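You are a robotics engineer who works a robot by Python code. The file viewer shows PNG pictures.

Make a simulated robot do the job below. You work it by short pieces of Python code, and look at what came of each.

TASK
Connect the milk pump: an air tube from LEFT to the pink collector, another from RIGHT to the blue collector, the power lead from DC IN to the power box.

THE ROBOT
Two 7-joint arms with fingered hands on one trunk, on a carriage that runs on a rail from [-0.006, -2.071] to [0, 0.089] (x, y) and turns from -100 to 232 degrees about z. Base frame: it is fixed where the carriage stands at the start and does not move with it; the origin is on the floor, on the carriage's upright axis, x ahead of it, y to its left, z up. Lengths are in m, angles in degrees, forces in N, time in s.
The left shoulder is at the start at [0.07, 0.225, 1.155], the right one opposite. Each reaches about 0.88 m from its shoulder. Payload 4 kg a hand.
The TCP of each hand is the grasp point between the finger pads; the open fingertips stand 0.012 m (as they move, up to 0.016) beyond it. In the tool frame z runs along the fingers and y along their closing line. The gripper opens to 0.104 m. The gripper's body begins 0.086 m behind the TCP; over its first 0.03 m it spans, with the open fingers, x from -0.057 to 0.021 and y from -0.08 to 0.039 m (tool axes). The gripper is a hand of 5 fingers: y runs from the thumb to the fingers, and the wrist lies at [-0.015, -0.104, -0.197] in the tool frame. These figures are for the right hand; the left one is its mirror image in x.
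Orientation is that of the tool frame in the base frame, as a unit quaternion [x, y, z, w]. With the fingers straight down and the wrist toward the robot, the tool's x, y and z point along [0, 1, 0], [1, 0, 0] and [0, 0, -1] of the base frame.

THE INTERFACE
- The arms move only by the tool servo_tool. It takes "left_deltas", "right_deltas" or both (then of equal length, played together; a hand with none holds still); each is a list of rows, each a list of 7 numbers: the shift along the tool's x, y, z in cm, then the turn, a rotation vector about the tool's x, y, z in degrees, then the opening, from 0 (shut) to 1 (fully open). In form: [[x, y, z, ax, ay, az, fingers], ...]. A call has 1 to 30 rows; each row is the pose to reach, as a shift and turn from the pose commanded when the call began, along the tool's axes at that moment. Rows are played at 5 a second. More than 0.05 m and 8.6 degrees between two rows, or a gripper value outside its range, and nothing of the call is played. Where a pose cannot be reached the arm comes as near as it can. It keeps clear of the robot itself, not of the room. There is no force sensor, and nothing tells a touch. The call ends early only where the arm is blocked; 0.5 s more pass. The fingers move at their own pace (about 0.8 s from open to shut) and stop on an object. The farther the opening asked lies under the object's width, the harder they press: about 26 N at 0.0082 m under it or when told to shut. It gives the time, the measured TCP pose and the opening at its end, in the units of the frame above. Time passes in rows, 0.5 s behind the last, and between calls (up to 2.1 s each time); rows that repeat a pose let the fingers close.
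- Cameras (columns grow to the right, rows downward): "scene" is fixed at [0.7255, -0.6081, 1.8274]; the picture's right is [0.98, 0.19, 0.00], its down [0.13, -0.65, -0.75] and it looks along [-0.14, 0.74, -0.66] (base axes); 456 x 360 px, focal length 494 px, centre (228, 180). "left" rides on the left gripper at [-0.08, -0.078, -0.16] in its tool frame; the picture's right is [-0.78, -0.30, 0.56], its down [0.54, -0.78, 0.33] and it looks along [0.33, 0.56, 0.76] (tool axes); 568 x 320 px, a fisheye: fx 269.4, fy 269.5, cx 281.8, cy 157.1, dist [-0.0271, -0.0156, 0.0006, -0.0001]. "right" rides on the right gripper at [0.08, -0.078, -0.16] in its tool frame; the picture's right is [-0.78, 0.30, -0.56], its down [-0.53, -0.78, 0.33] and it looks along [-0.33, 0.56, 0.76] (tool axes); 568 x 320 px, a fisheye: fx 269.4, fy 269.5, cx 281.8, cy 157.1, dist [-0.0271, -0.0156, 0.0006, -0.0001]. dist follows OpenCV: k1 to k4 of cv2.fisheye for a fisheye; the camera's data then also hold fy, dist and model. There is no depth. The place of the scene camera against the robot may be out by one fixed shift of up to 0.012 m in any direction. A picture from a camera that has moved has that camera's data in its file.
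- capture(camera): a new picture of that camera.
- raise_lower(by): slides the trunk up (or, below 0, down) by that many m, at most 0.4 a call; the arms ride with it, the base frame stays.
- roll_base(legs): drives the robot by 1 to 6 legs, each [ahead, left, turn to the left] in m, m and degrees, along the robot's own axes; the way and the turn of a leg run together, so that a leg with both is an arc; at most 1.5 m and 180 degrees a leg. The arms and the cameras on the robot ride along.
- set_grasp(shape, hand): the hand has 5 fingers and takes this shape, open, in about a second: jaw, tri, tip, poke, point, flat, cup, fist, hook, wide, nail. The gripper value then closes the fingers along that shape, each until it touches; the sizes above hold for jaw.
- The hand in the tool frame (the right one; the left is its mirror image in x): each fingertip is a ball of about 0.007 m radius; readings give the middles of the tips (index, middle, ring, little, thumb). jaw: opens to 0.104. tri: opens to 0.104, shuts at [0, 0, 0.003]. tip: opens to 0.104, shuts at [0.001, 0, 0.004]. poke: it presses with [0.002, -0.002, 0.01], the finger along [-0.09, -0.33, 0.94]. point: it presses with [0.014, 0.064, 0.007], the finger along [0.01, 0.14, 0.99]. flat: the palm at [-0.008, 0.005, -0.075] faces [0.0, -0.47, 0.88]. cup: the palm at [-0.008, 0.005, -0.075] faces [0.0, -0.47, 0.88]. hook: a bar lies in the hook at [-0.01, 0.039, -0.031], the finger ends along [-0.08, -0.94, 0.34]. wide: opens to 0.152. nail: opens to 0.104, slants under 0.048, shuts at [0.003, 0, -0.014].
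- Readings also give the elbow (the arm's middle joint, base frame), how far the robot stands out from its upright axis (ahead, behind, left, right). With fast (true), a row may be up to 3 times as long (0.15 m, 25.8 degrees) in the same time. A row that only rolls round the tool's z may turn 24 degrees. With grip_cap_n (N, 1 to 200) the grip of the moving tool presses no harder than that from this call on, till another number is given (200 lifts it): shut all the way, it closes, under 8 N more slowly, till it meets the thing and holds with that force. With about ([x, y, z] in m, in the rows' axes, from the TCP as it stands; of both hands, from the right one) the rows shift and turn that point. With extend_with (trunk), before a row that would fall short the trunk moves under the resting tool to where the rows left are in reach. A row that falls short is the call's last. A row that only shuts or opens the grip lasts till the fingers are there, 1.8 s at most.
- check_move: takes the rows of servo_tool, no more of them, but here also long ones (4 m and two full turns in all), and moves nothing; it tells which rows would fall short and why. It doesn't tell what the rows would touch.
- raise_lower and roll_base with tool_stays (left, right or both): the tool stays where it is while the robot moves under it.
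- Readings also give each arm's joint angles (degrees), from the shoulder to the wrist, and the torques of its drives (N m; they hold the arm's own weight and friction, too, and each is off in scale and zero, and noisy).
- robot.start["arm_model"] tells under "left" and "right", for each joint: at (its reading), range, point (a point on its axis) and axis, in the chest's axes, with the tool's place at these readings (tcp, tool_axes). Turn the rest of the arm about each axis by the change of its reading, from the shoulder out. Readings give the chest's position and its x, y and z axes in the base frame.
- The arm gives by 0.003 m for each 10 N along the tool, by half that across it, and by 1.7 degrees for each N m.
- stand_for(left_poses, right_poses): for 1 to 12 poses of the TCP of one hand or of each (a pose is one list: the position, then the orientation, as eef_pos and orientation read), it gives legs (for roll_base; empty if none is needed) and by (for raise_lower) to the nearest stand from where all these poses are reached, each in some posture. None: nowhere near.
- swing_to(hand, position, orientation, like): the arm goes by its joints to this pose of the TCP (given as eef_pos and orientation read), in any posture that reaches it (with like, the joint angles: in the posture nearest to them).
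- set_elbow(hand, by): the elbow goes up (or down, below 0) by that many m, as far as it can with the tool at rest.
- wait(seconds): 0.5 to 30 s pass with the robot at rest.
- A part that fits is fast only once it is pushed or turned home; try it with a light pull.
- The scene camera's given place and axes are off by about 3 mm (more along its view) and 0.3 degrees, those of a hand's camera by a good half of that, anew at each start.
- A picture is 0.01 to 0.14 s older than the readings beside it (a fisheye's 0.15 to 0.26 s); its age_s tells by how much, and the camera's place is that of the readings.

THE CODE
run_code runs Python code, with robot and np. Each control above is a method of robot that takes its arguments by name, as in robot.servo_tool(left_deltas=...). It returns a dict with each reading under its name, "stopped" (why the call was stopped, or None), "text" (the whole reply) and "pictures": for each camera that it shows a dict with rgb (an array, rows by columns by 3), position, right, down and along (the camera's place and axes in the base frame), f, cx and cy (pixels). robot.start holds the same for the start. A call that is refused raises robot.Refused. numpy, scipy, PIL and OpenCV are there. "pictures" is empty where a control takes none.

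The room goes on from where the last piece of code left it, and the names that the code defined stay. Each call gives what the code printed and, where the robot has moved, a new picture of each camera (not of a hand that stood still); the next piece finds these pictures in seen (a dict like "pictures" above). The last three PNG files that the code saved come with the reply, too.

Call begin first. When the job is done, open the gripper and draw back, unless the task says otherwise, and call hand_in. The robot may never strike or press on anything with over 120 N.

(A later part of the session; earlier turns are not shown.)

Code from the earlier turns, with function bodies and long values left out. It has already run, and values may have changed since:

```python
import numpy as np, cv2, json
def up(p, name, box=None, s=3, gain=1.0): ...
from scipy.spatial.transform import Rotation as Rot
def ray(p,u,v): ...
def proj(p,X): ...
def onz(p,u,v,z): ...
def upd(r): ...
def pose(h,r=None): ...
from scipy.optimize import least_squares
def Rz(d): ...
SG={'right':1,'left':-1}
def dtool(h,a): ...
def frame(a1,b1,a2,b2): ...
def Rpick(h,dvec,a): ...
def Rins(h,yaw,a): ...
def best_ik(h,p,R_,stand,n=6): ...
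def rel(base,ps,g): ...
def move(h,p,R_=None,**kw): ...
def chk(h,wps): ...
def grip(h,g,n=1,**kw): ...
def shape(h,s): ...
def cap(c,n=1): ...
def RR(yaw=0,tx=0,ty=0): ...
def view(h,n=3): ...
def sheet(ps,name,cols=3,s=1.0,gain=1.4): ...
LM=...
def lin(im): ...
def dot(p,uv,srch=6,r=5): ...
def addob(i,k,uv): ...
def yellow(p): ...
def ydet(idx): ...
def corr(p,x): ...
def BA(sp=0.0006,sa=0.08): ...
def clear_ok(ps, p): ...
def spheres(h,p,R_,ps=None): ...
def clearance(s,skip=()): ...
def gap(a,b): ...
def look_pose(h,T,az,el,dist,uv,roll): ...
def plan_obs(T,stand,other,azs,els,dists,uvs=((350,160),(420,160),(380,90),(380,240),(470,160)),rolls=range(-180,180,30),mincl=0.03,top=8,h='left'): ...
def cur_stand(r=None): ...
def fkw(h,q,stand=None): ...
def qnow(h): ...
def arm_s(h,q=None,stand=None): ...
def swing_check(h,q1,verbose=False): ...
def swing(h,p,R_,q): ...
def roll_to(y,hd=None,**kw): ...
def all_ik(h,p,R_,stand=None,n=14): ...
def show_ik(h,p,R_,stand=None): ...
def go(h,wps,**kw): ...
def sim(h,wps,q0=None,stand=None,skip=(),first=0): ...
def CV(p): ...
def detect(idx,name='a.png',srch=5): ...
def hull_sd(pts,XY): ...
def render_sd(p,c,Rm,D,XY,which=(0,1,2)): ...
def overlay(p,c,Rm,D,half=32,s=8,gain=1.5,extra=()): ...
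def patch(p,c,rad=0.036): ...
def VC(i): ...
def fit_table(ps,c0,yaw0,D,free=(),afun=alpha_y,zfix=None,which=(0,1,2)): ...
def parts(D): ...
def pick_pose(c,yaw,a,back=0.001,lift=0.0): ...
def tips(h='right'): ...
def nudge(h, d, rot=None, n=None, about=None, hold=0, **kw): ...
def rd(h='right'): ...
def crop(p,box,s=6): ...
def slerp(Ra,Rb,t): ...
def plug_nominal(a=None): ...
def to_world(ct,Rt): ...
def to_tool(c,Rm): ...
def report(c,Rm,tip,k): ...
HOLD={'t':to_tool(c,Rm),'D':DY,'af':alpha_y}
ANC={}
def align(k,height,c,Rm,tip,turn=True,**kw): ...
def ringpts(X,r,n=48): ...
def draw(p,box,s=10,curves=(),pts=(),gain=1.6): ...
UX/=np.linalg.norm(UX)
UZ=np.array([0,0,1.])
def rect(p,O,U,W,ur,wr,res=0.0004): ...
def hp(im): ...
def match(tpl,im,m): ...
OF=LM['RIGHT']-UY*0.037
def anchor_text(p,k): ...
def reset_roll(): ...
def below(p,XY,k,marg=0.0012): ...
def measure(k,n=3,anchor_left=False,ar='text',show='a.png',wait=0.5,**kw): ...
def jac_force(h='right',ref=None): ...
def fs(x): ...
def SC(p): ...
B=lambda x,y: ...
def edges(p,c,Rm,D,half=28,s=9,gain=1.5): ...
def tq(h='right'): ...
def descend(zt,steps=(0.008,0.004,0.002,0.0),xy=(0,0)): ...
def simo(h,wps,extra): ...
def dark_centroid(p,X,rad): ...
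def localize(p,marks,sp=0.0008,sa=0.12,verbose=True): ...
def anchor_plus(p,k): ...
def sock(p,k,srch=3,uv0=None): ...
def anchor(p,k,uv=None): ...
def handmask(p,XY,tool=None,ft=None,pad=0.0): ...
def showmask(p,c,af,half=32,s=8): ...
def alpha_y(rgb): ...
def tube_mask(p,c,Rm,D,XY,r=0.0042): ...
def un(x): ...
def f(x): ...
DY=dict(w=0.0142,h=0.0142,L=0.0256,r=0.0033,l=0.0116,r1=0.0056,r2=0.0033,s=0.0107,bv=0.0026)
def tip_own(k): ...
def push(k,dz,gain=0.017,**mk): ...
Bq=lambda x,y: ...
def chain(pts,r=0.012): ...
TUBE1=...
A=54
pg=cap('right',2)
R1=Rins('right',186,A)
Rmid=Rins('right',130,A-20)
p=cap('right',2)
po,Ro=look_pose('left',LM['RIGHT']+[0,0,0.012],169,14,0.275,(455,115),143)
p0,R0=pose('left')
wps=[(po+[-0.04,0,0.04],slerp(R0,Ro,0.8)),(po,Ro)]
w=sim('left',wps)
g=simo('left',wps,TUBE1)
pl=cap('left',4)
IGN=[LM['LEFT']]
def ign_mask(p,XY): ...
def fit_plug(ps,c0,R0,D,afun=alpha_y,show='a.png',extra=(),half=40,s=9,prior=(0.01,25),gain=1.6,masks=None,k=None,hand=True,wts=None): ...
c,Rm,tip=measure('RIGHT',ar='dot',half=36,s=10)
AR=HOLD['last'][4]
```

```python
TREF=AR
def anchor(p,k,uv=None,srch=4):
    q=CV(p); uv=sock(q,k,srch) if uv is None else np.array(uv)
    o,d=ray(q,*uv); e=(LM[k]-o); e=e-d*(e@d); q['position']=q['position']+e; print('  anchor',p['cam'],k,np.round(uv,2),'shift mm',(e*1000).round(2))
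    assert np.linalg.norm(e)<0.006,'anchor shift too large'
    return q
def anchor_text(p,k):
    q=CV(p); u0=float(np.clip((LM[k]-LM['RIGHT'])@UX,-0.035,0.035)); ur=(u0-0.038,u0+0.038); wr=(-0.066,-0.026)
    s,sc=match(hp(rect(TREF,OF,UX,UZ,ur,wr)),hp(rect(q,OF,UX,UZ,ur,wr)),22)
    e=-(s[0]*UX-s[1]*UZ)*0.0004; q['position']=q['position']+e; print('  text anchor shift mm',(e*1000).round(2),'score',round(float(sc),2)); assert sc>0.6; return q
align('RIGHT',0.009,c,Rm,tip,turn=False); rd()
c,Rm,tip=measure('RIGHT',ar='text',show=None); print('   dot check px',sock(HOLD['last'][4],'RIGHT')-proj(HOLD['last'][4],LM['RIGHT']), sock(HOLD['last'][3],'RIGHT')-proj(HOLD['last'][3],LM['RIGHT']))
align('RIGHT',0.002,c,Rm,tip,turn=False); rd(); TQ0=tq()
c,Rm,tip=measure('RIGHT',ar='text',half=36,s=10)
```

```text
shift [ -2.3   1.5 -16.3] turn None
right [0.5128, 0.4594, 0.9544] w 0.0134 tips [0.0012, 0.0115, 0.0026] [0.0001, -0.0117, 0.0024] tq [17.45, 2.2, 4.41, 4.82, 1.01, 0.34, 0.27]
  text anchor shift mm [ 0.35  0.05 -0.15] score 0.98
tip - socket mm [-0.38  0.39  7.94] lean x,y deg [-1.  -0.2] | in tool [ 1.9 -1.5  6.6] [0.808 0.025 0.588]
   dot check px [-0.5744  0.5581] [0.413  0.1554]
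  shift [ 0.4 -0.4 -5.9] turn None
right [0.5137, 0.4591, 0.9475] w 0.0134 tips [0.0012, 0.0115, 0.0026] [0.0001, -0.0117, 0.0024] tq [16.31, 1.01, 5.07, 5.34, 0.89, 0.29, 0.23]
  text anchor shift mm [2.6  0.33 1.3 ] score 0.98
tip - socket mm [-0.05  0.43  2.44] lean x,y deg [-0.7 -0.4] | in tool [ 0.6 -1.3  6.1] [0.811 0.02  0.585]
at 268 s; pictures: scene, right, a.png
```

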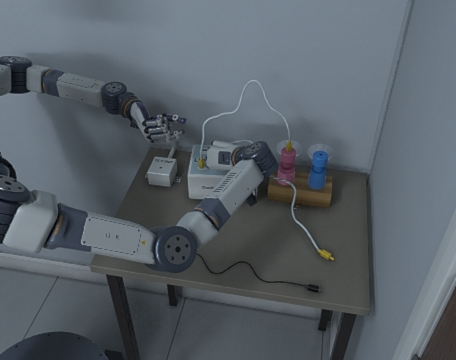

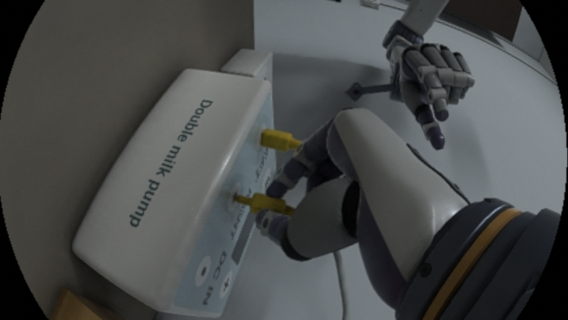

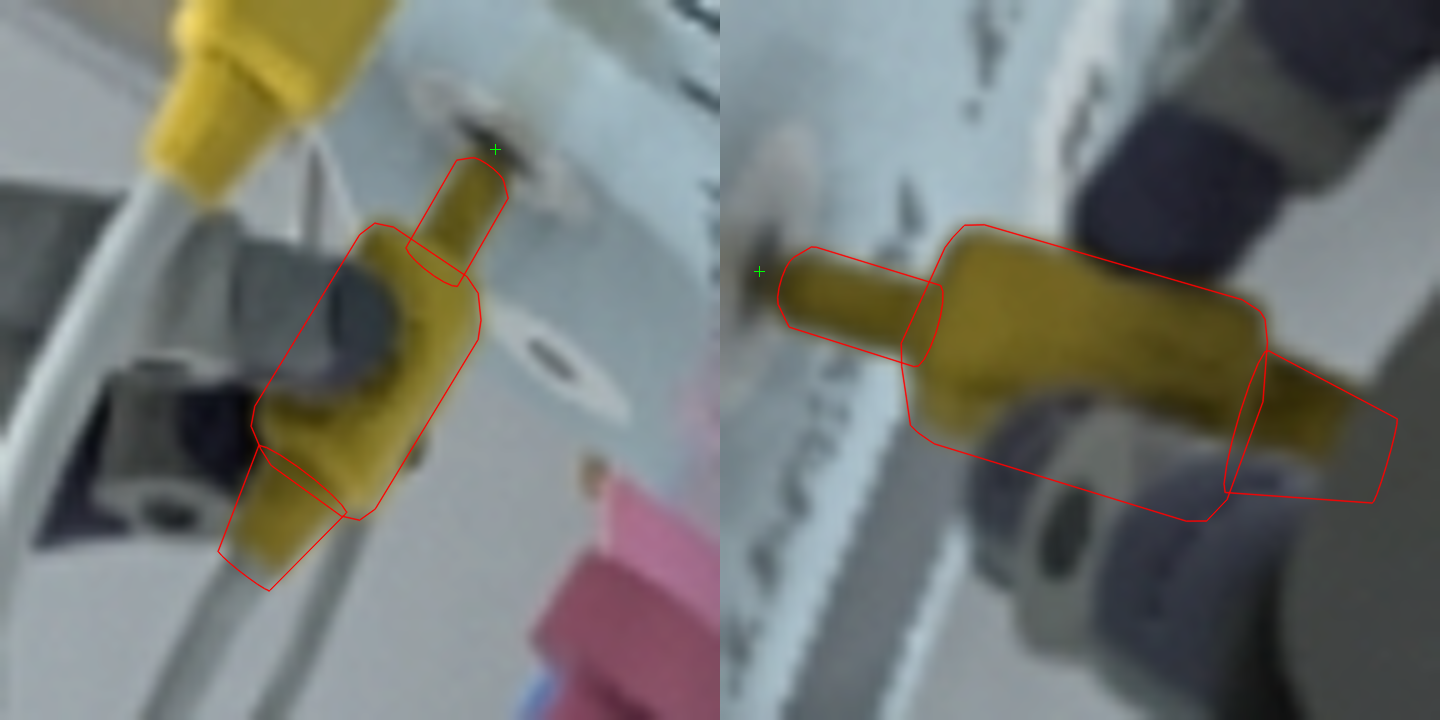

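```python
MK=dict(ar='text',half=36,s=10,prior=(0.01,5))
nudge('right',[0,-0.0004,-0.0055],n=4); rd(); print(jac_force(ref=TQ0))
c,Rm,tip=measure('RIGHT',**MK)
if (tip-LM['RIGHT'])[2]<-0.0015:
    for i in range(2): c,Rm,tip=push('RIGHT',0.004,gain=0.012,**MK)
```

```text
right [0.5132, 0.4577, 0.9438] w 0.0135 tips [0.0031, 0.0106, 0.0032] [0.0001, -0.0117, 0.0024] tq [16.48, 2.57, 4.2, 3.74, 0.6, 0.38, 0.26]
[-1.8  0.5  1.2]
  text anchor shift mm [ 1.32  0.17 -0.65] score 0.98
tip - socket mm [-0.64  0.2  -2.28] lean x,y deg [-0.6  1.4] | in tool [ 0.8 -1.   7.1] [0.794 0.012 0.608]
right [0.5136, 0.4589, 0.9402] w 0.0135 tips [0.0031, 0.0106, 0.0032] [0.0001, -0.0117, 0.0024] tq [14.46, 2.75, 3.68, 4.48, -0.05, 0.4, 0.33]
  F [-1.9 -0.2  3.9] side step mm [-0.1  0.3]
  text anchor shift mm [1.43 0.18 0.17] score 0.97
tip - socket mm [-0.67  0.39 -5.54] lean x,y deg [0.6 0.2] | in tool [ 0.9 -0.3  6.4] [ 0.81  -0.006  0.587]
right [0.5133, 0.4578, 0.9396] w 0.0134 tips [0.0016, 0.0116, 0.0035] [0.0001, -0.0117, 0.0024] tq [12.58, 2.82, 2.38, 3.36, -0.19, 0.06, 0.4]
  F [-0.8  0.3  6.4] side step mm [0.1 0. ]
  text anchor shift mm [ 1.42  0.18 -0.42] score 0.98
tip - socket mm [-0.44  0.35 -6.55] lean x,y deg [0.1 0.2] | in tool [ 0.7 -0.8  7.5] [0.809 0.004 0.588]
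at 274 s; pictures: scene, right, a.png
```

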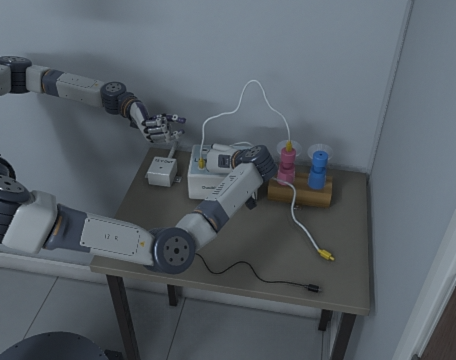

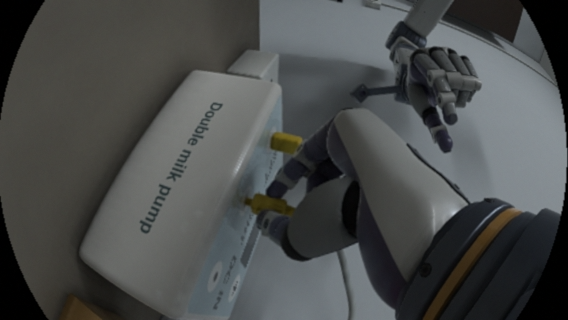

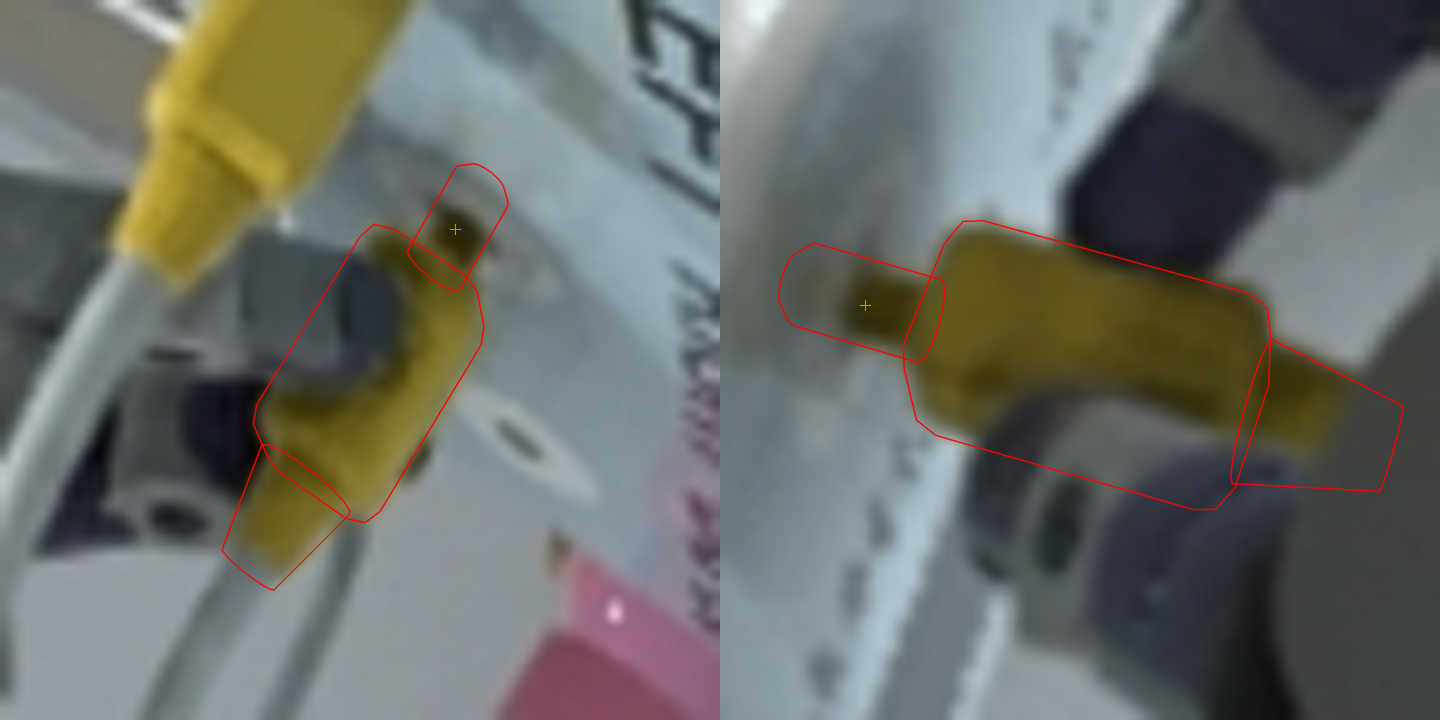

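```python
def home(k,full=0.0105,maxn=4,**mk):
    tot=0
    for i in range(maxn):
        c,Rm,tip=push(k,0.0035,gain=0.012,**mk); tot+=0.0035
        if (LM[k]-tip)[2]>full or np.hypot(*Rm[:2,0])>0.14 or jac_force(ref=TQ0)[2]>18: break
    return c,Rm,tip
c,Rm,tip=home('RIGHT',**MK)
c,Rm,tip=push('RIGHT',0.002,gain=0.0,**MK)
```

```text
right [0.5131, 0.4587, 0.9381] w 0.0135 tips [0.0016, 0.0116, 0.0035] [-0.0006, -0.0116, 0.001] tq [11.39, 2.23, 1.31, 2.67, -0.59, 0.09, 0.47]
  F [-0.4 -1.2  9.3] side step mm [0. 0.]
  text anchor shift mm [ 1.49  0.19 -1.38] score 0.98
tip - socket mm [-1.15  0.91 -7.48] lean x,y deg [ 0.1 -1.3] | in tool [ 0.1 -0.4  7.3] [0.826 0.008 0.564]
right [0.513, 0.4584, 0.9376] w 0.0135 tips [0.0016, 0.0116, 0.0035] [-0.0006, -0.0116, 0.001] tq [9.37, 2.22, -0.25, 1.66, -0.92, -0.09, 0.56]
  F [ 0.3 -1.7 12.7] side step mm [ 0.  -0.3]
  text anchor shift mm [ 0.02  0.   -0.46] score 0.99
tip - socket mm [-1.11  1.16 -7.77] lean x,y deg [ 0.5 -0.1] | in tool [ 0.3 -1.   8.1] [ 0.815 -0.001  0.579]
right [0.5136, 0.4582, 0.9322] w 0.0135 tips [0.0016, 0.0116, 0.0035] [-0.0001, -0.0105, 0.0016] tq [9.03, 1.02, 0.38, 1.76, -1.09, -0.22, 0.61]
  F [ 0.9 -1.8 13.2] side step mm [ 0.1 -0. ]
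  text anchor shift mm [ 0.38  0.05 -1.46] score 0.99
tip - socket mm [  0.15  -0.07 -13.41] lean x,y deg [ 1.4 -1.6] | in tool [ 0.3 -0.5  7.1] [ 0.832 -0.016  0.554]
right [0.5138, 0.4582, 0.9318] w 0.0135 tips [0.0016, 0.0116, 0.0035] [-0.0001, -0.0105, 0.0016] tq [6.97, 1.85, -0.62, 0.13, -1.62, -0.39, 0.62]
  F [ 0.4 -1.4 16.4] side step mm [ 0. -0.]
  text anchor shift mm [ 1.64  0.21 -0.73] score 0.99
tip - socket mm [  0.06   0.04 -13.62] lean x,y deg [ 1.5 -1.7] | in tool [ 0.1 -0.2  7.2] [ 0.835 -0.016  0.55 ]
at 280 s; pictures: scene, right, a.png
```

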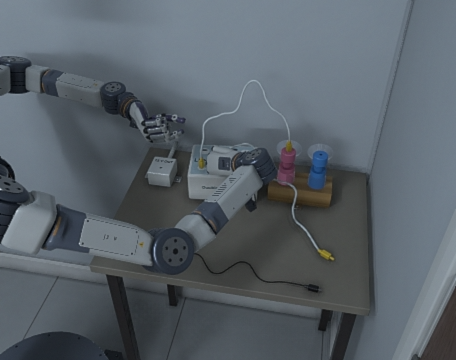

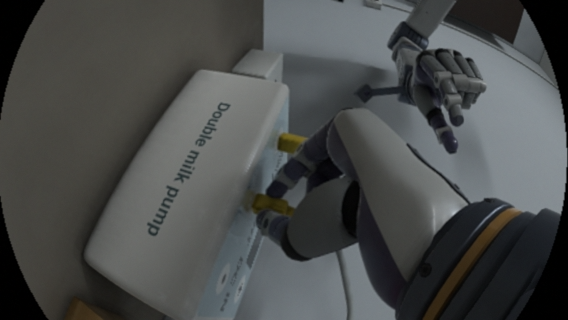

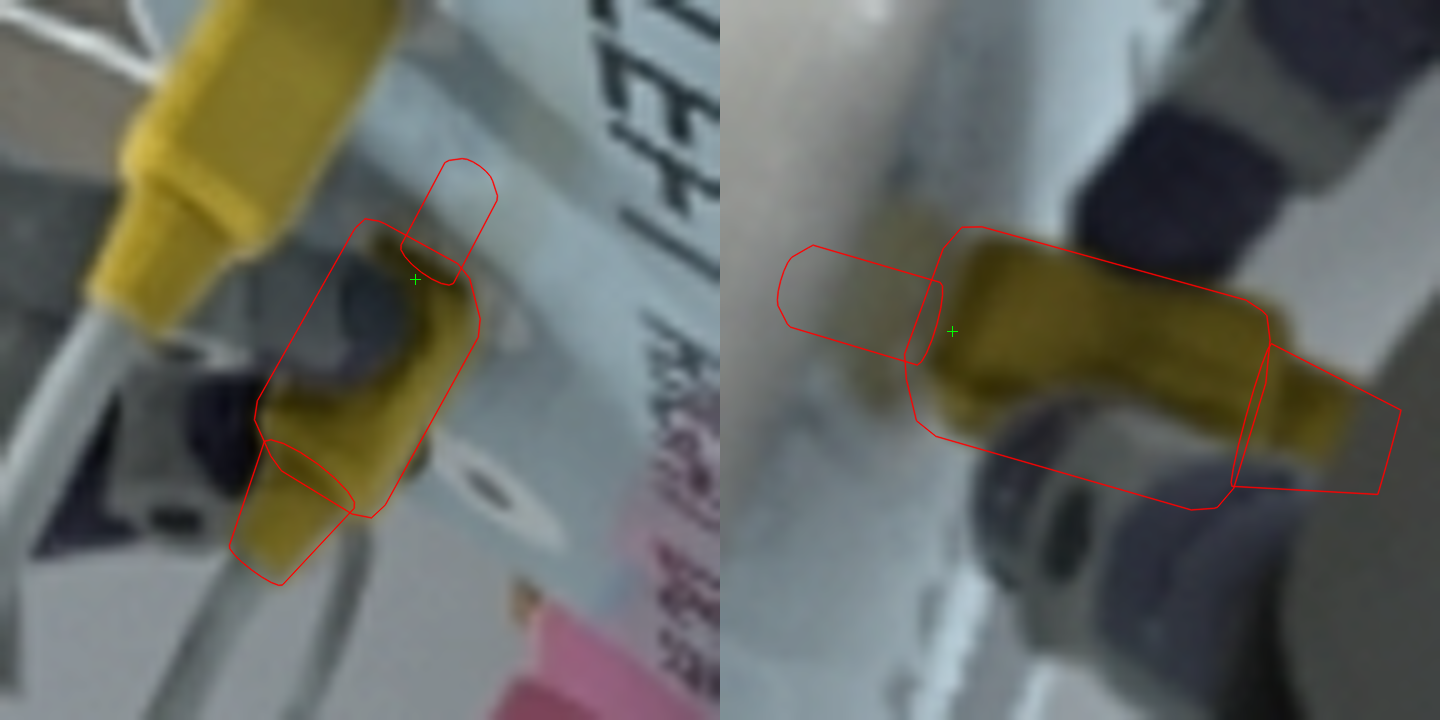

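```python
def relieve(k,target=-2.0,first=0.007,**mk):
    nudge('right',[0,0,first],n=4); F=jac_force(ref=TQ0); print('  F',F)
    for i in range(8):
        if F[2]<target: break
        dz=float(np.clip((F[2]-target)*0.0004+0.0005,0.001,0.003)); nudge('right',[0,0,dz],n=2); F=jac_force(ref=TQ0); print('  F',F,'after',round(dz*1000,1))
    return measure(k,**mk)
c,Rm,tip=relieve('RIGHT',show=None,**MK); a1=HOLD['last'][3]
nudge('right',[0,0,-0.002],n=2); print(jac_force(ref=TQ0))
grip('right',0.2); grip('right',0.28); rd()
zt=pose('right')[1][:,2]
nudge('right',-0.035*zt+[0,0,0.003],n=7); rd()
a2=cap('left',4); a3=cap('right',3)
sheet([crop(a1,(400,50,510,160),5),crop(a2,(400,50,510,160),5),crop(a3,(190,120,300,230),5)],'a.png',3,gain=1.6)
```

```text
F [ 0.6 -2.2  8.9]
  F [-0.3  1.6  2.5] after 3.0
  F [-0.3  1.6  0.4] after 2.3
  F [-0.5 -1.2 -1.8] after 1.5
  F [ 0.5  0.2 -5. ] after 1.0
  text anchor shift mm [1.13 0.14 0.6 ] score 0.98
tip - socket mm [  0.91  -2.06 -11.89] lean x,y deg [-0.9 -3.6] | in tool [ 3.  -2.8  6.7] [0.841 0.029 0.54 ]
[-0.3 -2.1 -1.9]
right [0.5131, 0.4596, 0.9347] w 0.029 tips [0.0001, 0.0214, 0.0039] [-0.0004, -0.0229, 0.0032] tq [16.42, 1.75, 4.67, 4.91, 0.96, 0.22, 0.34]
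right [0.5179, 0.4312, 0.9594] w 0.0294 tips [0.0001, 0.0214, 0.0039] [-0.0004, -0.0229, 0.0032] tq [16.71, 2.48, 4.63, 4.59, 0.93, 0.25, 0.19]
at 288 s; pictures: scene, right, a.png
```

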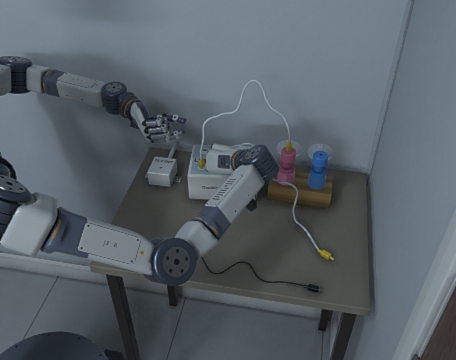

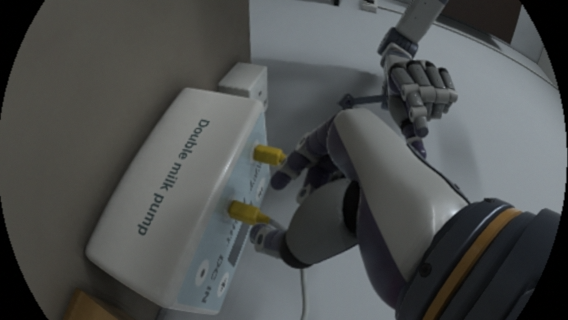

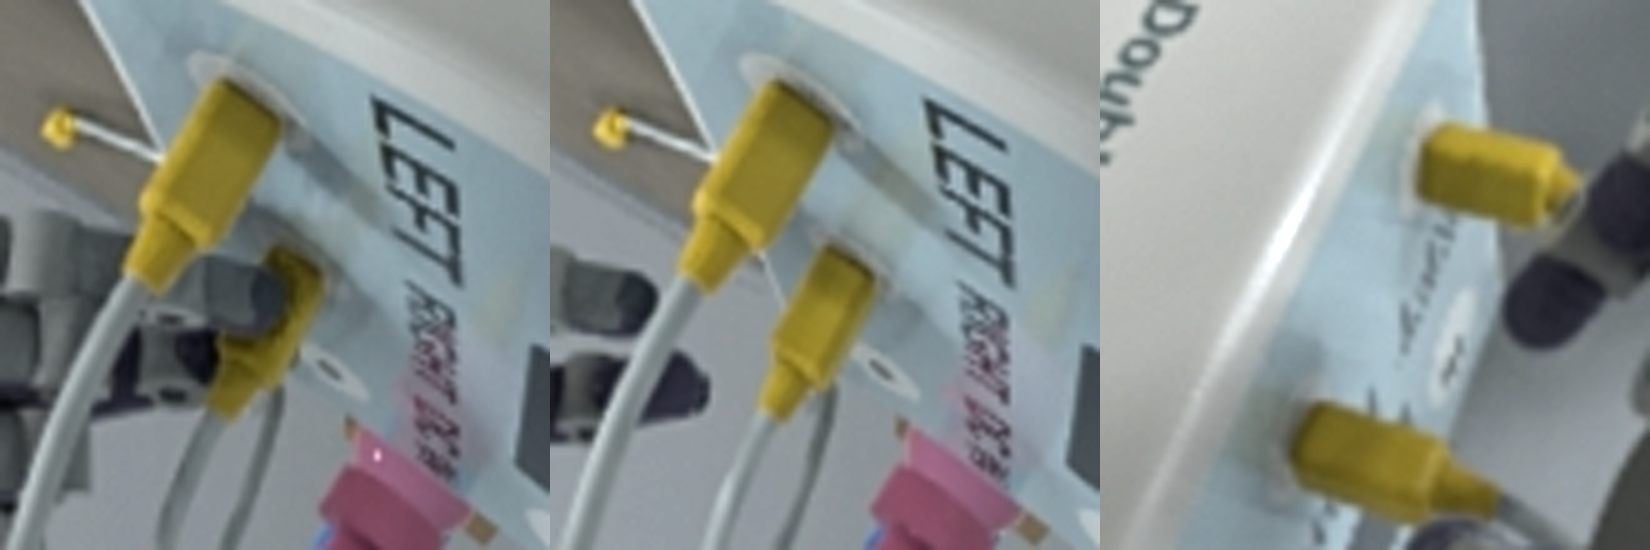

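```python
IGN.append(LM['RIGHT'])
p0,R0=pose('right')
go('right',[(p0+[0.0,-0.06,0.03],R0),([0.50,0.29,1.06],Rins('right',140,30)),([0.55,0.24,1.10],RR(60))],step=0.02)
upd(robot.wait(seconds=0.5)); prA=CV(cap('right',2)); plA=CV(cap('left',2)); psA=SC(cap('scene',3))
up(psA,'b.png',(130,60,390,310),4,1.5); sheet([prA,plA],'a.png',2,1.5)
```

```text
right at [0.5468 0.2397 1.1013] err mm [-3.2 -0.3  1.3] deg 0.41 q [52.1, 51.9, -25.0, 118.4, 60.0, -98.5, 30.9] elbow [0.5371, -0.1068, 1.0973]
   clear (0.247, 'pump', 0) 0.195
at 296 s; pictures: scene, right, b.png, a.png
```

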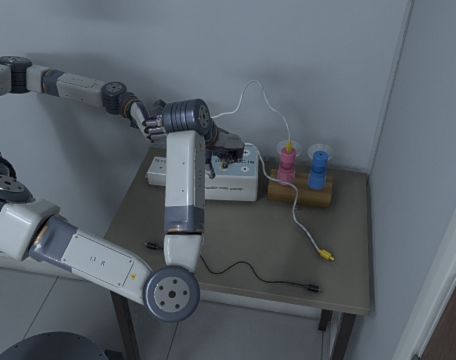

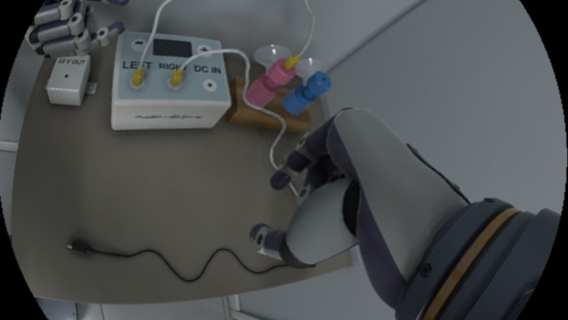

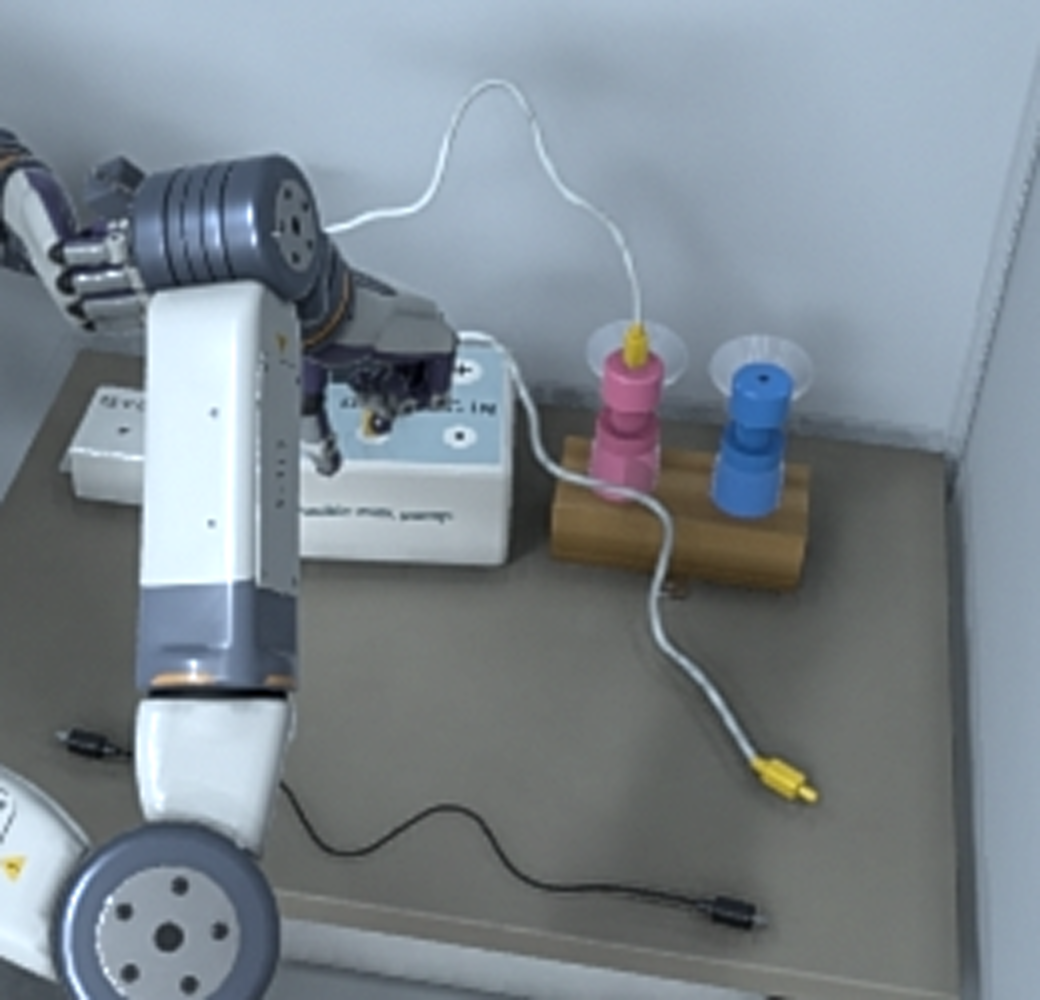

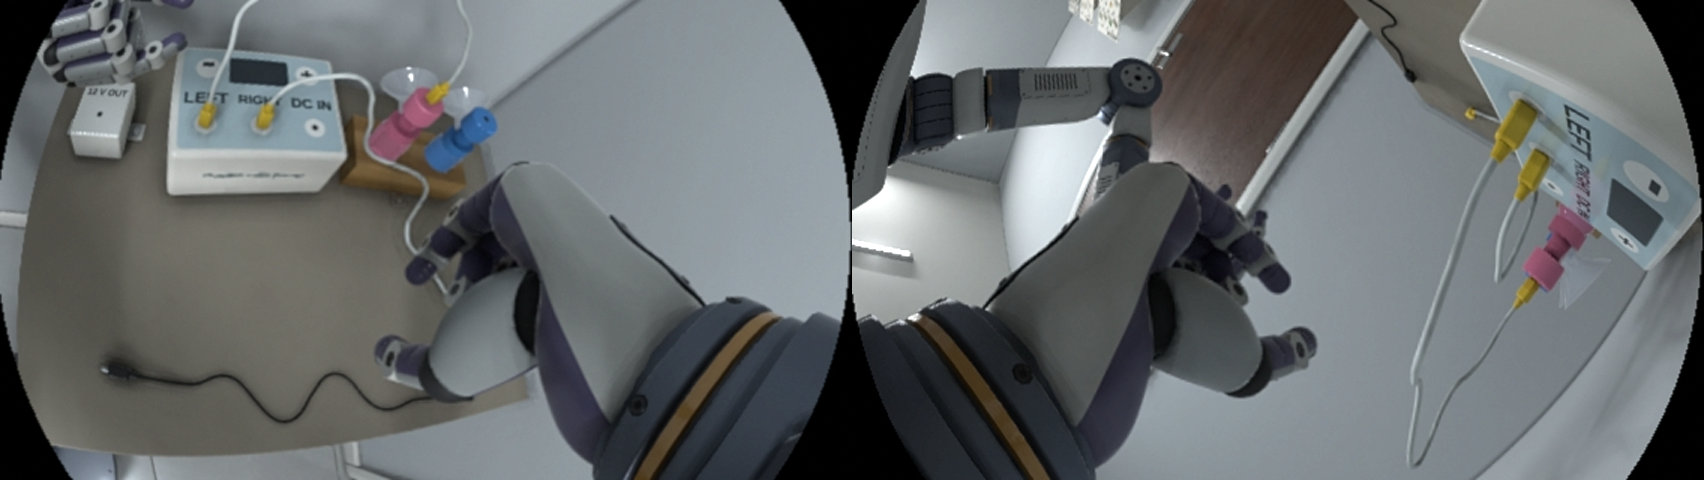

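```python
Bq=lambda x,y:(130+(x+.5)/4-.5,60+(y+.5)/4-.5)
a_=onz(psA,*Bq(783,778),0.8275); b_=onz(psA,*Bq(812,796),0.8275); c_=onz(psA,*Bq(757,763),0.8275); yaw=np.degrees(np.arctan2(*(b_-c_)[1::-1])); print(a_,yaw)
A=-58; pp,Rp=pick_pose(a_,yaw,A)
for st in [(0.04,49.4,1.176),(0.06,55,1.176),(0.04,60,1.176),(0.08,49.4,1.176)]:
    print(st)
    for nm,p,R_ in [('pick',pp,Rp)]+[(f'blue {y}',LM['blue']+[0,0,0.03],Rins('right',y,A)) for y in (10,20,30,40)]:
        b=best_ik('right',p,R_,st,6); print('   ',nm,None if b is None else (b[0].round(0),round(b[1])))
```

```text
[0.8249 0.2745 0.8275] -30.301568510759186
(0.04, 49.4, 1.176)
    pick (array([ 66.,  48., -78.,  65.,  36., -46.,  16.]), 63)
    blue 10 (array([ 63.,  29., -36.,  50.,  52., -37.,  63.]), 48)
    blue 20 (array([ 65.,  23., -21.,  38.,  64., -43.,  32.]), 36)
    blue 30 None
    blue 40 None
(0.06, 55, 1.176)
    pick (array([ 64.,  61., -81.,  74.,  37., -45.,  22.]), 66)
    blue 10 (array([ 52.,  37., -22.,  63.,  48., -43.,  64.]), 60)
    blue 20 (array([ 55.,  21.,  13.,  53.,  41., -58.,  28.]), 44)
    blue 30 (array([ 71.,  11.,  54.,  38.,  13., -70.,  -2.]), 34)
    blue 40 None
(0.04, 60, 1.176)
    pick (array([ 59.,  66., -76.,  75.,  36., -46.,  23.]), 69)
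    blue 10 (array([ 52.,  46., -29.,  64.,  51., -39.,  71.]), 62)
    blue 20 (array([ 64.,  52., -53.,  55.,  88., -31.,  47.]), 53)
    blue 30 (array([ 64.,  45., -39.,  41.,  98., -44.,  20.]), 39)
    blue 40 None
(0.08, 49.4, 1.176)
    pick (array([ 59.,  54., -69.,  71.,  35., -47.,  13.]), 68)
    blue 10 (array([ 55.,  30., -22.,  60.,  47., -44.,  59.]), 53)
    blue 20 (array([ 58.,  16.,  12.,  50.,  40., -58.,  25.]), 39)
    blue 30 (array([ 69.,  31., -35.,  33.,  92., -48.,  14.]), 31)
    blue 40 None
at 296 s; pictures: none, as the robot has not moved
```

```python
p0,R0=pose('left'); go('left',[(p0+[-0.02,-0.07,0.10],R0)])
st=(0.04,60,1.176)
for h in SG: print(h,clearance(arm_s(h,None,st)),round(gap(arm_s(h,None,st),TUBE1),3))
roll_to(0.04,60); r=upd(robot.raise_lower(by=-0.04)); print(cur_stand())
p0,R0=pose('right'); print(p0)
wps=[([0.66,0.22,1.04],slerp(R0,Rp,0.7)),([0.80,0.25,1.0],Rp)]
w=sim('right',wps)
if min(w)>0.03: go('right',wps)
upd(robot.wait(seconds=0.5)); p1=CV(cap('right',3))
go('right',[(pp+[0.01,0.0,0.07],Rp)],step=0.015); upd(robot.wait(seconds=0.5)); p2=CV(cap('right',3))
cA,RA,_,yA=fit_table([p1,p2],a_,yaw,DY,zfix=0.828); print(cA,yA)
cF,RF,_=fit_plug([p1,p2,psA],cA,RA,DY,hand=False,show=None); print(cF,Rot.from_matrix(RF).as_euler('ZYX',degrees=True))
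sheet([overlay(p2,cA,None,DY,28,9),edges(p2,cA,RA,DY),edges(p2,cF,RF,DY)],'a.png',3,gain=1)
```

```text
left at [0.3882 0.3556 1.1709] err mm [ 0.5 -2.  -1.9] deg 0.2 q [86.5, 42.5, -91.6, 118.1, -20.5, 4.2, -4.7] elbow [-0.1179, 0.558, 1.1991]
   clear (0.015, 'wallY', 6) 0.118
right (0.144, 'pump', 0) 0.078
left (0.024, 'wallY', 6) 0.142
stand (0.0393, np.float64(60.14567674091417), 1.2159)
(0.0391, np.float64(60.15064618101942), 1.1782)
[0.4972 0.3585 1.0616]
sim: clear (0.101, 'wallX', 1) gap 0.129 margin 19 err 0.0 q [ 51.  73. -41.  91.  44. -69.   6.]
right at [0.8001 0.2521 1.0013] err mm [0.1 2.1 1.3] deg 0.32 q [39.9, 66.8, -23.3, 91.4, 38.4, -74.7, -0.5] elbow [0.5514, -0.0764, 1.0807]
   clear (0.101, 'wallX', 1) 0.315
right at [0.8339 0.2723 0.9014] err mm [ 1.5561 -3.7227 -0.2226] deg 0.41 q [36.5, 59.0, -26.6, 78.2, 31.4, -60.9, -1.6] elbow [0.541, -0.0478, 1.0428]
   clear (0.067, 'table', 0) 0.347
[0.8246 0.2711 0.828 ] -30.065632390342103
[0.8228 0.2717 0.8304] [-31.1909   0.4013   2.9622]
at 307 s; pictures: scene, right, left, a.png
```

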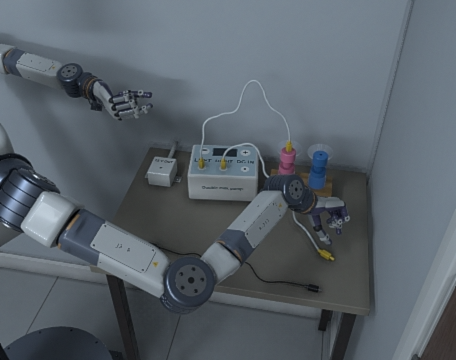

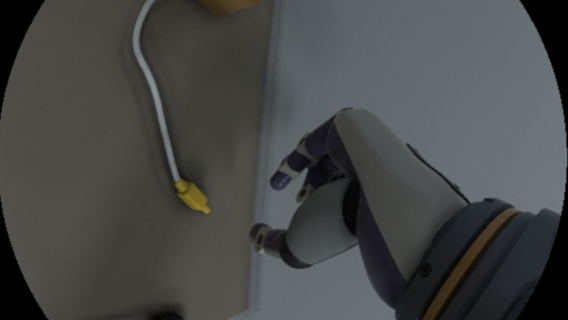

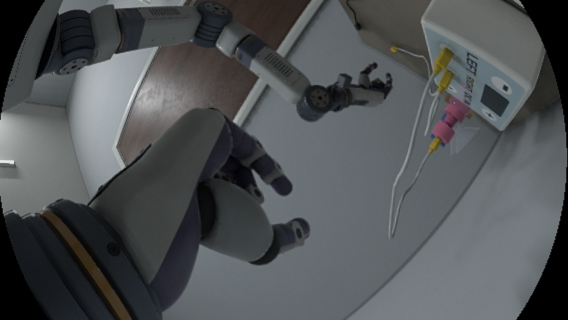

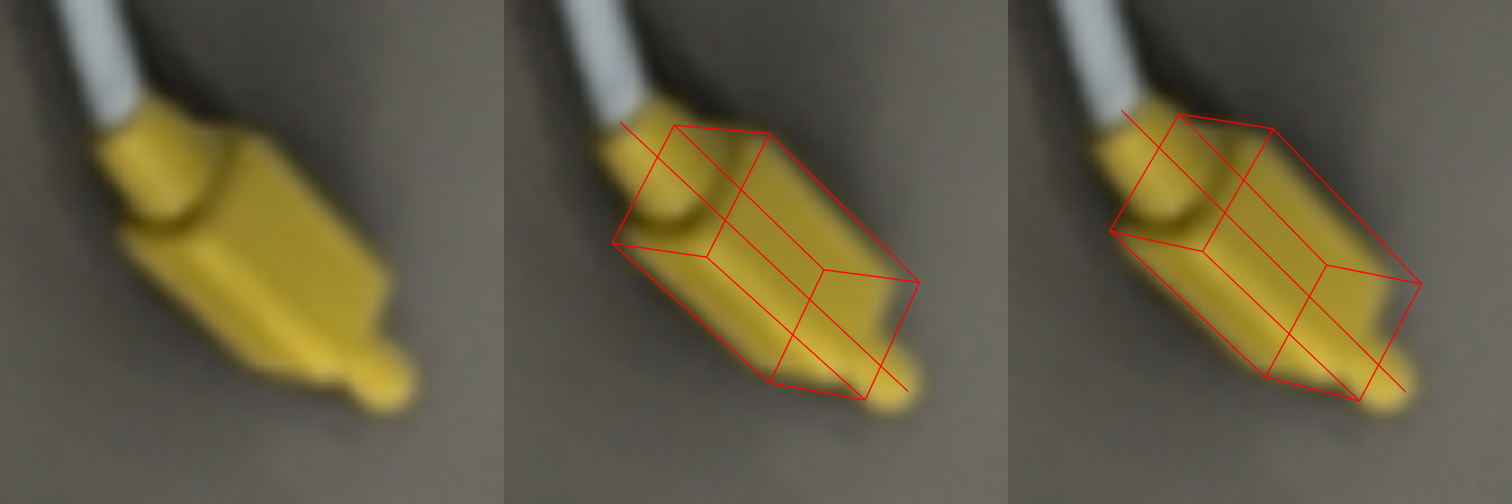

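```python
cA=np.array([0.824,0.2713,0.828]); pp,Rp=pick_pose(cA,-30.5,A,back=0.0015); grip('right',0.30)
go('right',[(pp+[0,0,0.018],Rp)],step=0.012)
upd(robot.wait(seconds=0.5)); p3=CV(cap('right',3))
cA2,RA,_=fit_plug([p3],cA,Rz(-30.5),DY,show=None,hand=False,prior=(np.array([0.01,0.01,0.00005]),np.array([0.05,0.05,2])))
off=tips()[[0,4]].mean(0)-cA2; want=-0.0015*Rz(-30.5)[:,0]; print(cA2,off)
assert np.linalg.norm(off[:2]-want[:2])<0.005
descend(0.8322,xy=0.7*(want-off)[:2])
p=cap('right',2)
grip('right',0.19); grip('right',0.0,2,grip_cap_n=26); rd()
pg=cap('right',2)
nudge('right',[0,0,0.02],n=5); rd(); pg1=cap('right',2)
sheet([crop(x,(215,145,335,265),4) for x in (p,pg,pg1)],'a.png',3,gain=1.7)
```

```text
right at [0.8197 0.2751 0.8459] err mm [-1.2725  2.0167 -3.7226] deg 0.13 q [31.9, 56.4, -27.4, 77.0, 26.9, -57.0, 2.9] elbow [0.5316, -0.0496, 1.0207]
   clear (0.012, 'table', 0) 0.347
[0.824  0.2737 0.828 ] [-0.0031 -0.0002  0.015 ]
  z 0.8402 read [0.8209 0.2752 0.8418] F [-0. -0. -0.]
  z 0.8362 read [0.8208 0.2747 0.8375] F [ 1.7  1.3 -3. ]
  z 0.8342 read [0.8219 0.2752 0.8361] F [ 1.4  0.8 -1.8]
  z 0.8322 read [0.8213 0.2756 0.8329] F [-0.5 -0.2 -0.5]
right [0.8213, 0.2755, 0.8331] w 0.0051 tips [0.0005, 0.0106, 0.0045] [-0.0014, -0.012, 0.0029] tq [11.63, 10.87, 6.38, 4.11, -0.61, 0.64, 0.3]
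right [0.8216, 0.275, 0.8545] w 0.0051 tips [0.0005, 0.0106, 0.0045] [-0.0014, -0.012, 0.0029] tq [11.06, 11.28, 6.51, 3.28, -0.56, 0.57, 0.32]
at 316 s; pictures: scene, right, a.png
```

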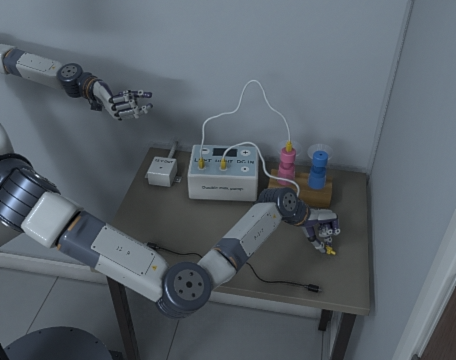

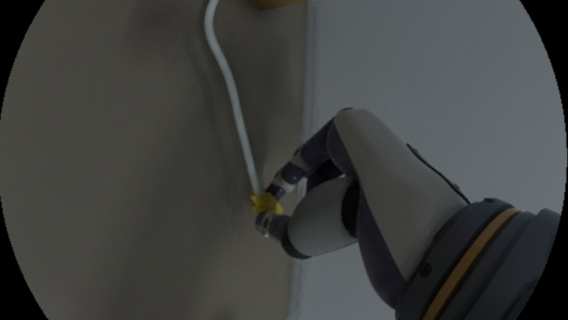

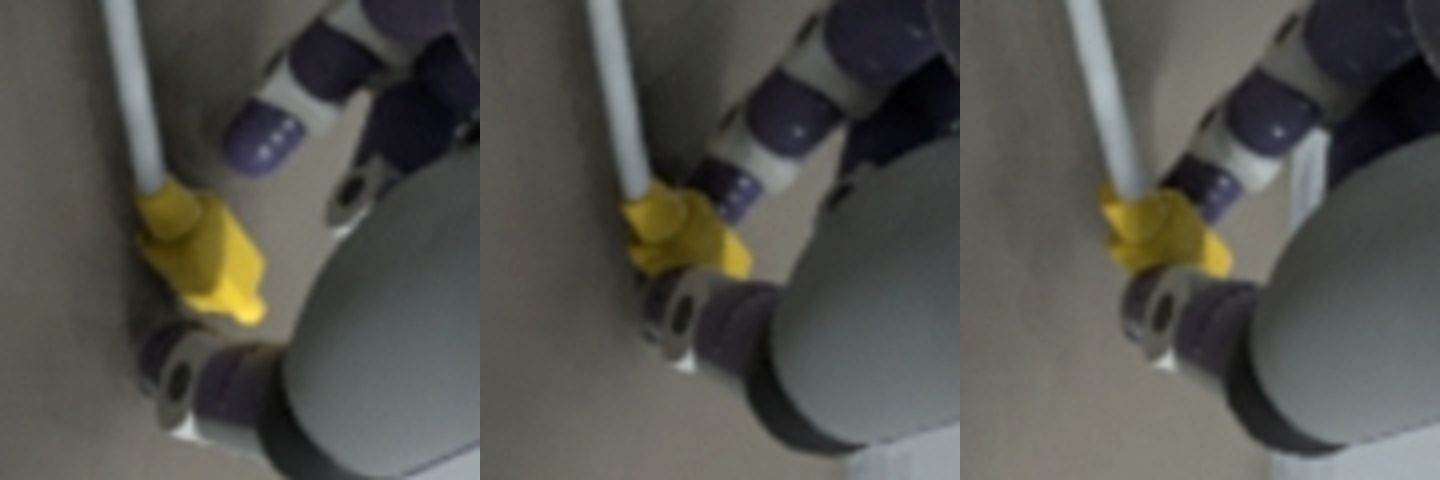

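```python
p0,R0=pose('right'); R1=Rins('right',20,A)
wps=[([0.81,0.29,0.92],slerp(R0,R1,0.15)),([0.79,0.33,1.0],slerp(R0,R1,0.6)),([0.78,0.39,1.05],R1)]
w=sim('right',wps+[(LM['blue']+[0,0,0.06],R1)],first=1)
if w[0]>0.015: go('right',wps,step=0.012,ang=4); rd()
upd(robot.wait(seconds=0.5)); pg2=cap('right',4)
sheet([crop(x,(215,145,335,265),4) for x in (pg1,pg2)],'a.png',2,gain=1.6)
up(cap('scene',3),'b.png',(130,60,390,280),4,1.5)
```

```text
sim: clear (0.032, 'blue', 0) gap 0.295 margin 50 err 0.0 q [ 54.  38. -10.  56.  59. -51.  42.]
right at [0.7804 0.3902 1.0508] err mm [0.4 0.2 0.8] deg 0.32 q [37.0, 46.9, 4.6, 74.5, 63.4, -58.5, 44.0] elbow [0.5242, -0.001, 1.0046]
   clear (0.087, 'wallX', 1) 0.328
right [0.7804, 0.3902, 1.0508] w 0.0049 tips [0.0012, 0.0088, 0.0039] [0.0032, -0.0132, 0.0034] tq [11.79, 10.3, 4.61, 5.85, 0.27, 0.85, 0.22]
at 323 s; pictures: scene, right, a.png, b.png
```

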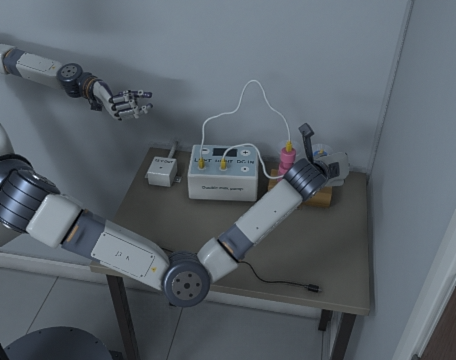

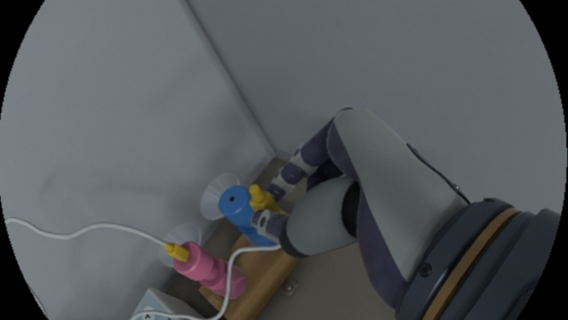

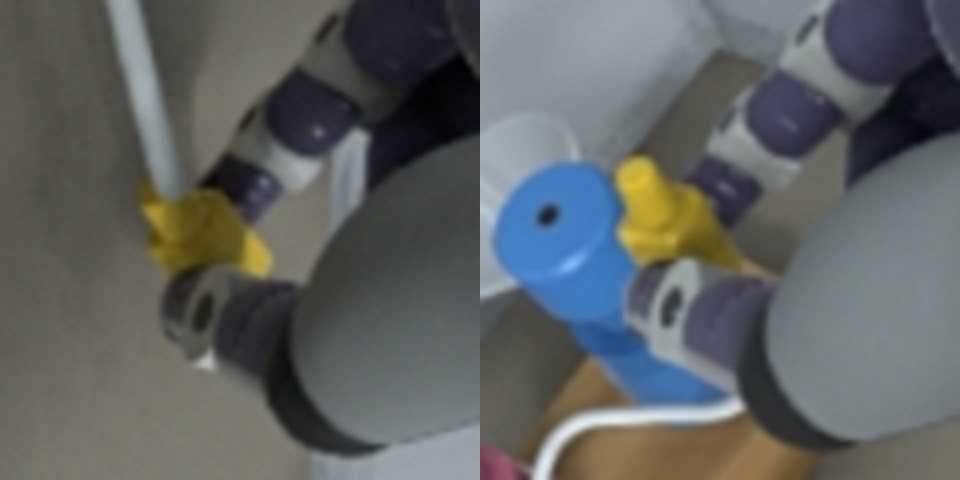

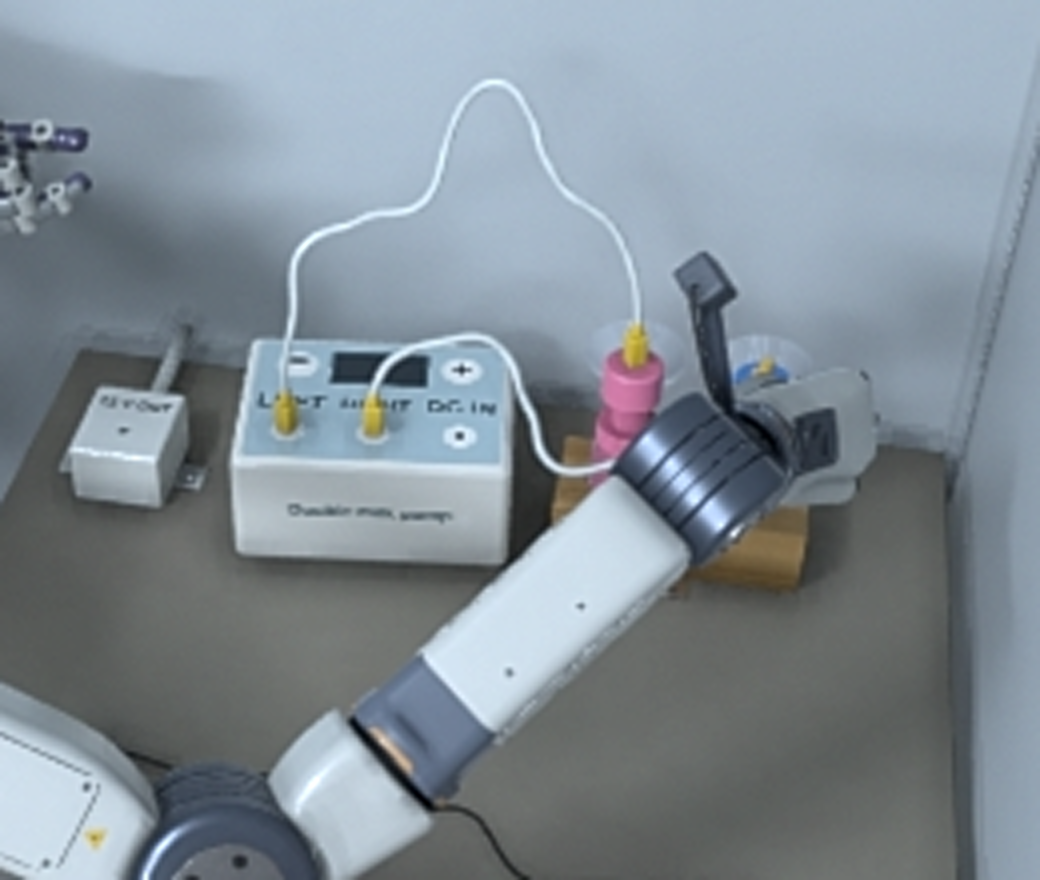

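```python
Rb=Rp
go('right',[([0.79,0.33,1.0],slerp(Rb,R1,0.6))],step=0.01,ang=3); q1=cap('right',2)
go('right',[([0.81,0.29,0.92],slerp(Rb,R1,0.15))],step=0.01,ang=3); q2=cap('right',2); rd()
sheet([crop(x,(170,110,350,290),4) for x in (q1,q2)],'a.png',2,gain=1.6)
```

```text
right at [0.7888 0.3314 1.0006] err mm [-1.2  1.4  0.6] deg 0.52 q [37.4, 56.0, -5.7, 76.5, 58.7, -65.6, 22.4] elbow [0.5389, -0.0373, 1.0349]
   clear (0.081, 'wallX', 1) 0.342
right at [0.8127 0.2897 0.9172] err mm [ 2.7 -0.3 -2.8] deg 0.46 q [36.8, 58.6, -21.9, 79.5, 38.6, -64.0, 4.9] elbow [0.5407, -0.0465, 1.0398]
   clear (0.08, 'wallX', 1) 0.336
right [0.8127, 0.2897, 0.9172] w 0.0045 tips [0.0012, 0.0088, 0.0039] [-0.0005, -0.0131, 0.0021] tq [11.8, 10.02, 6.33, 3.11, -0.53, 0.62, 0.35]
at 330 s; pictures: scene, right, a.png
```

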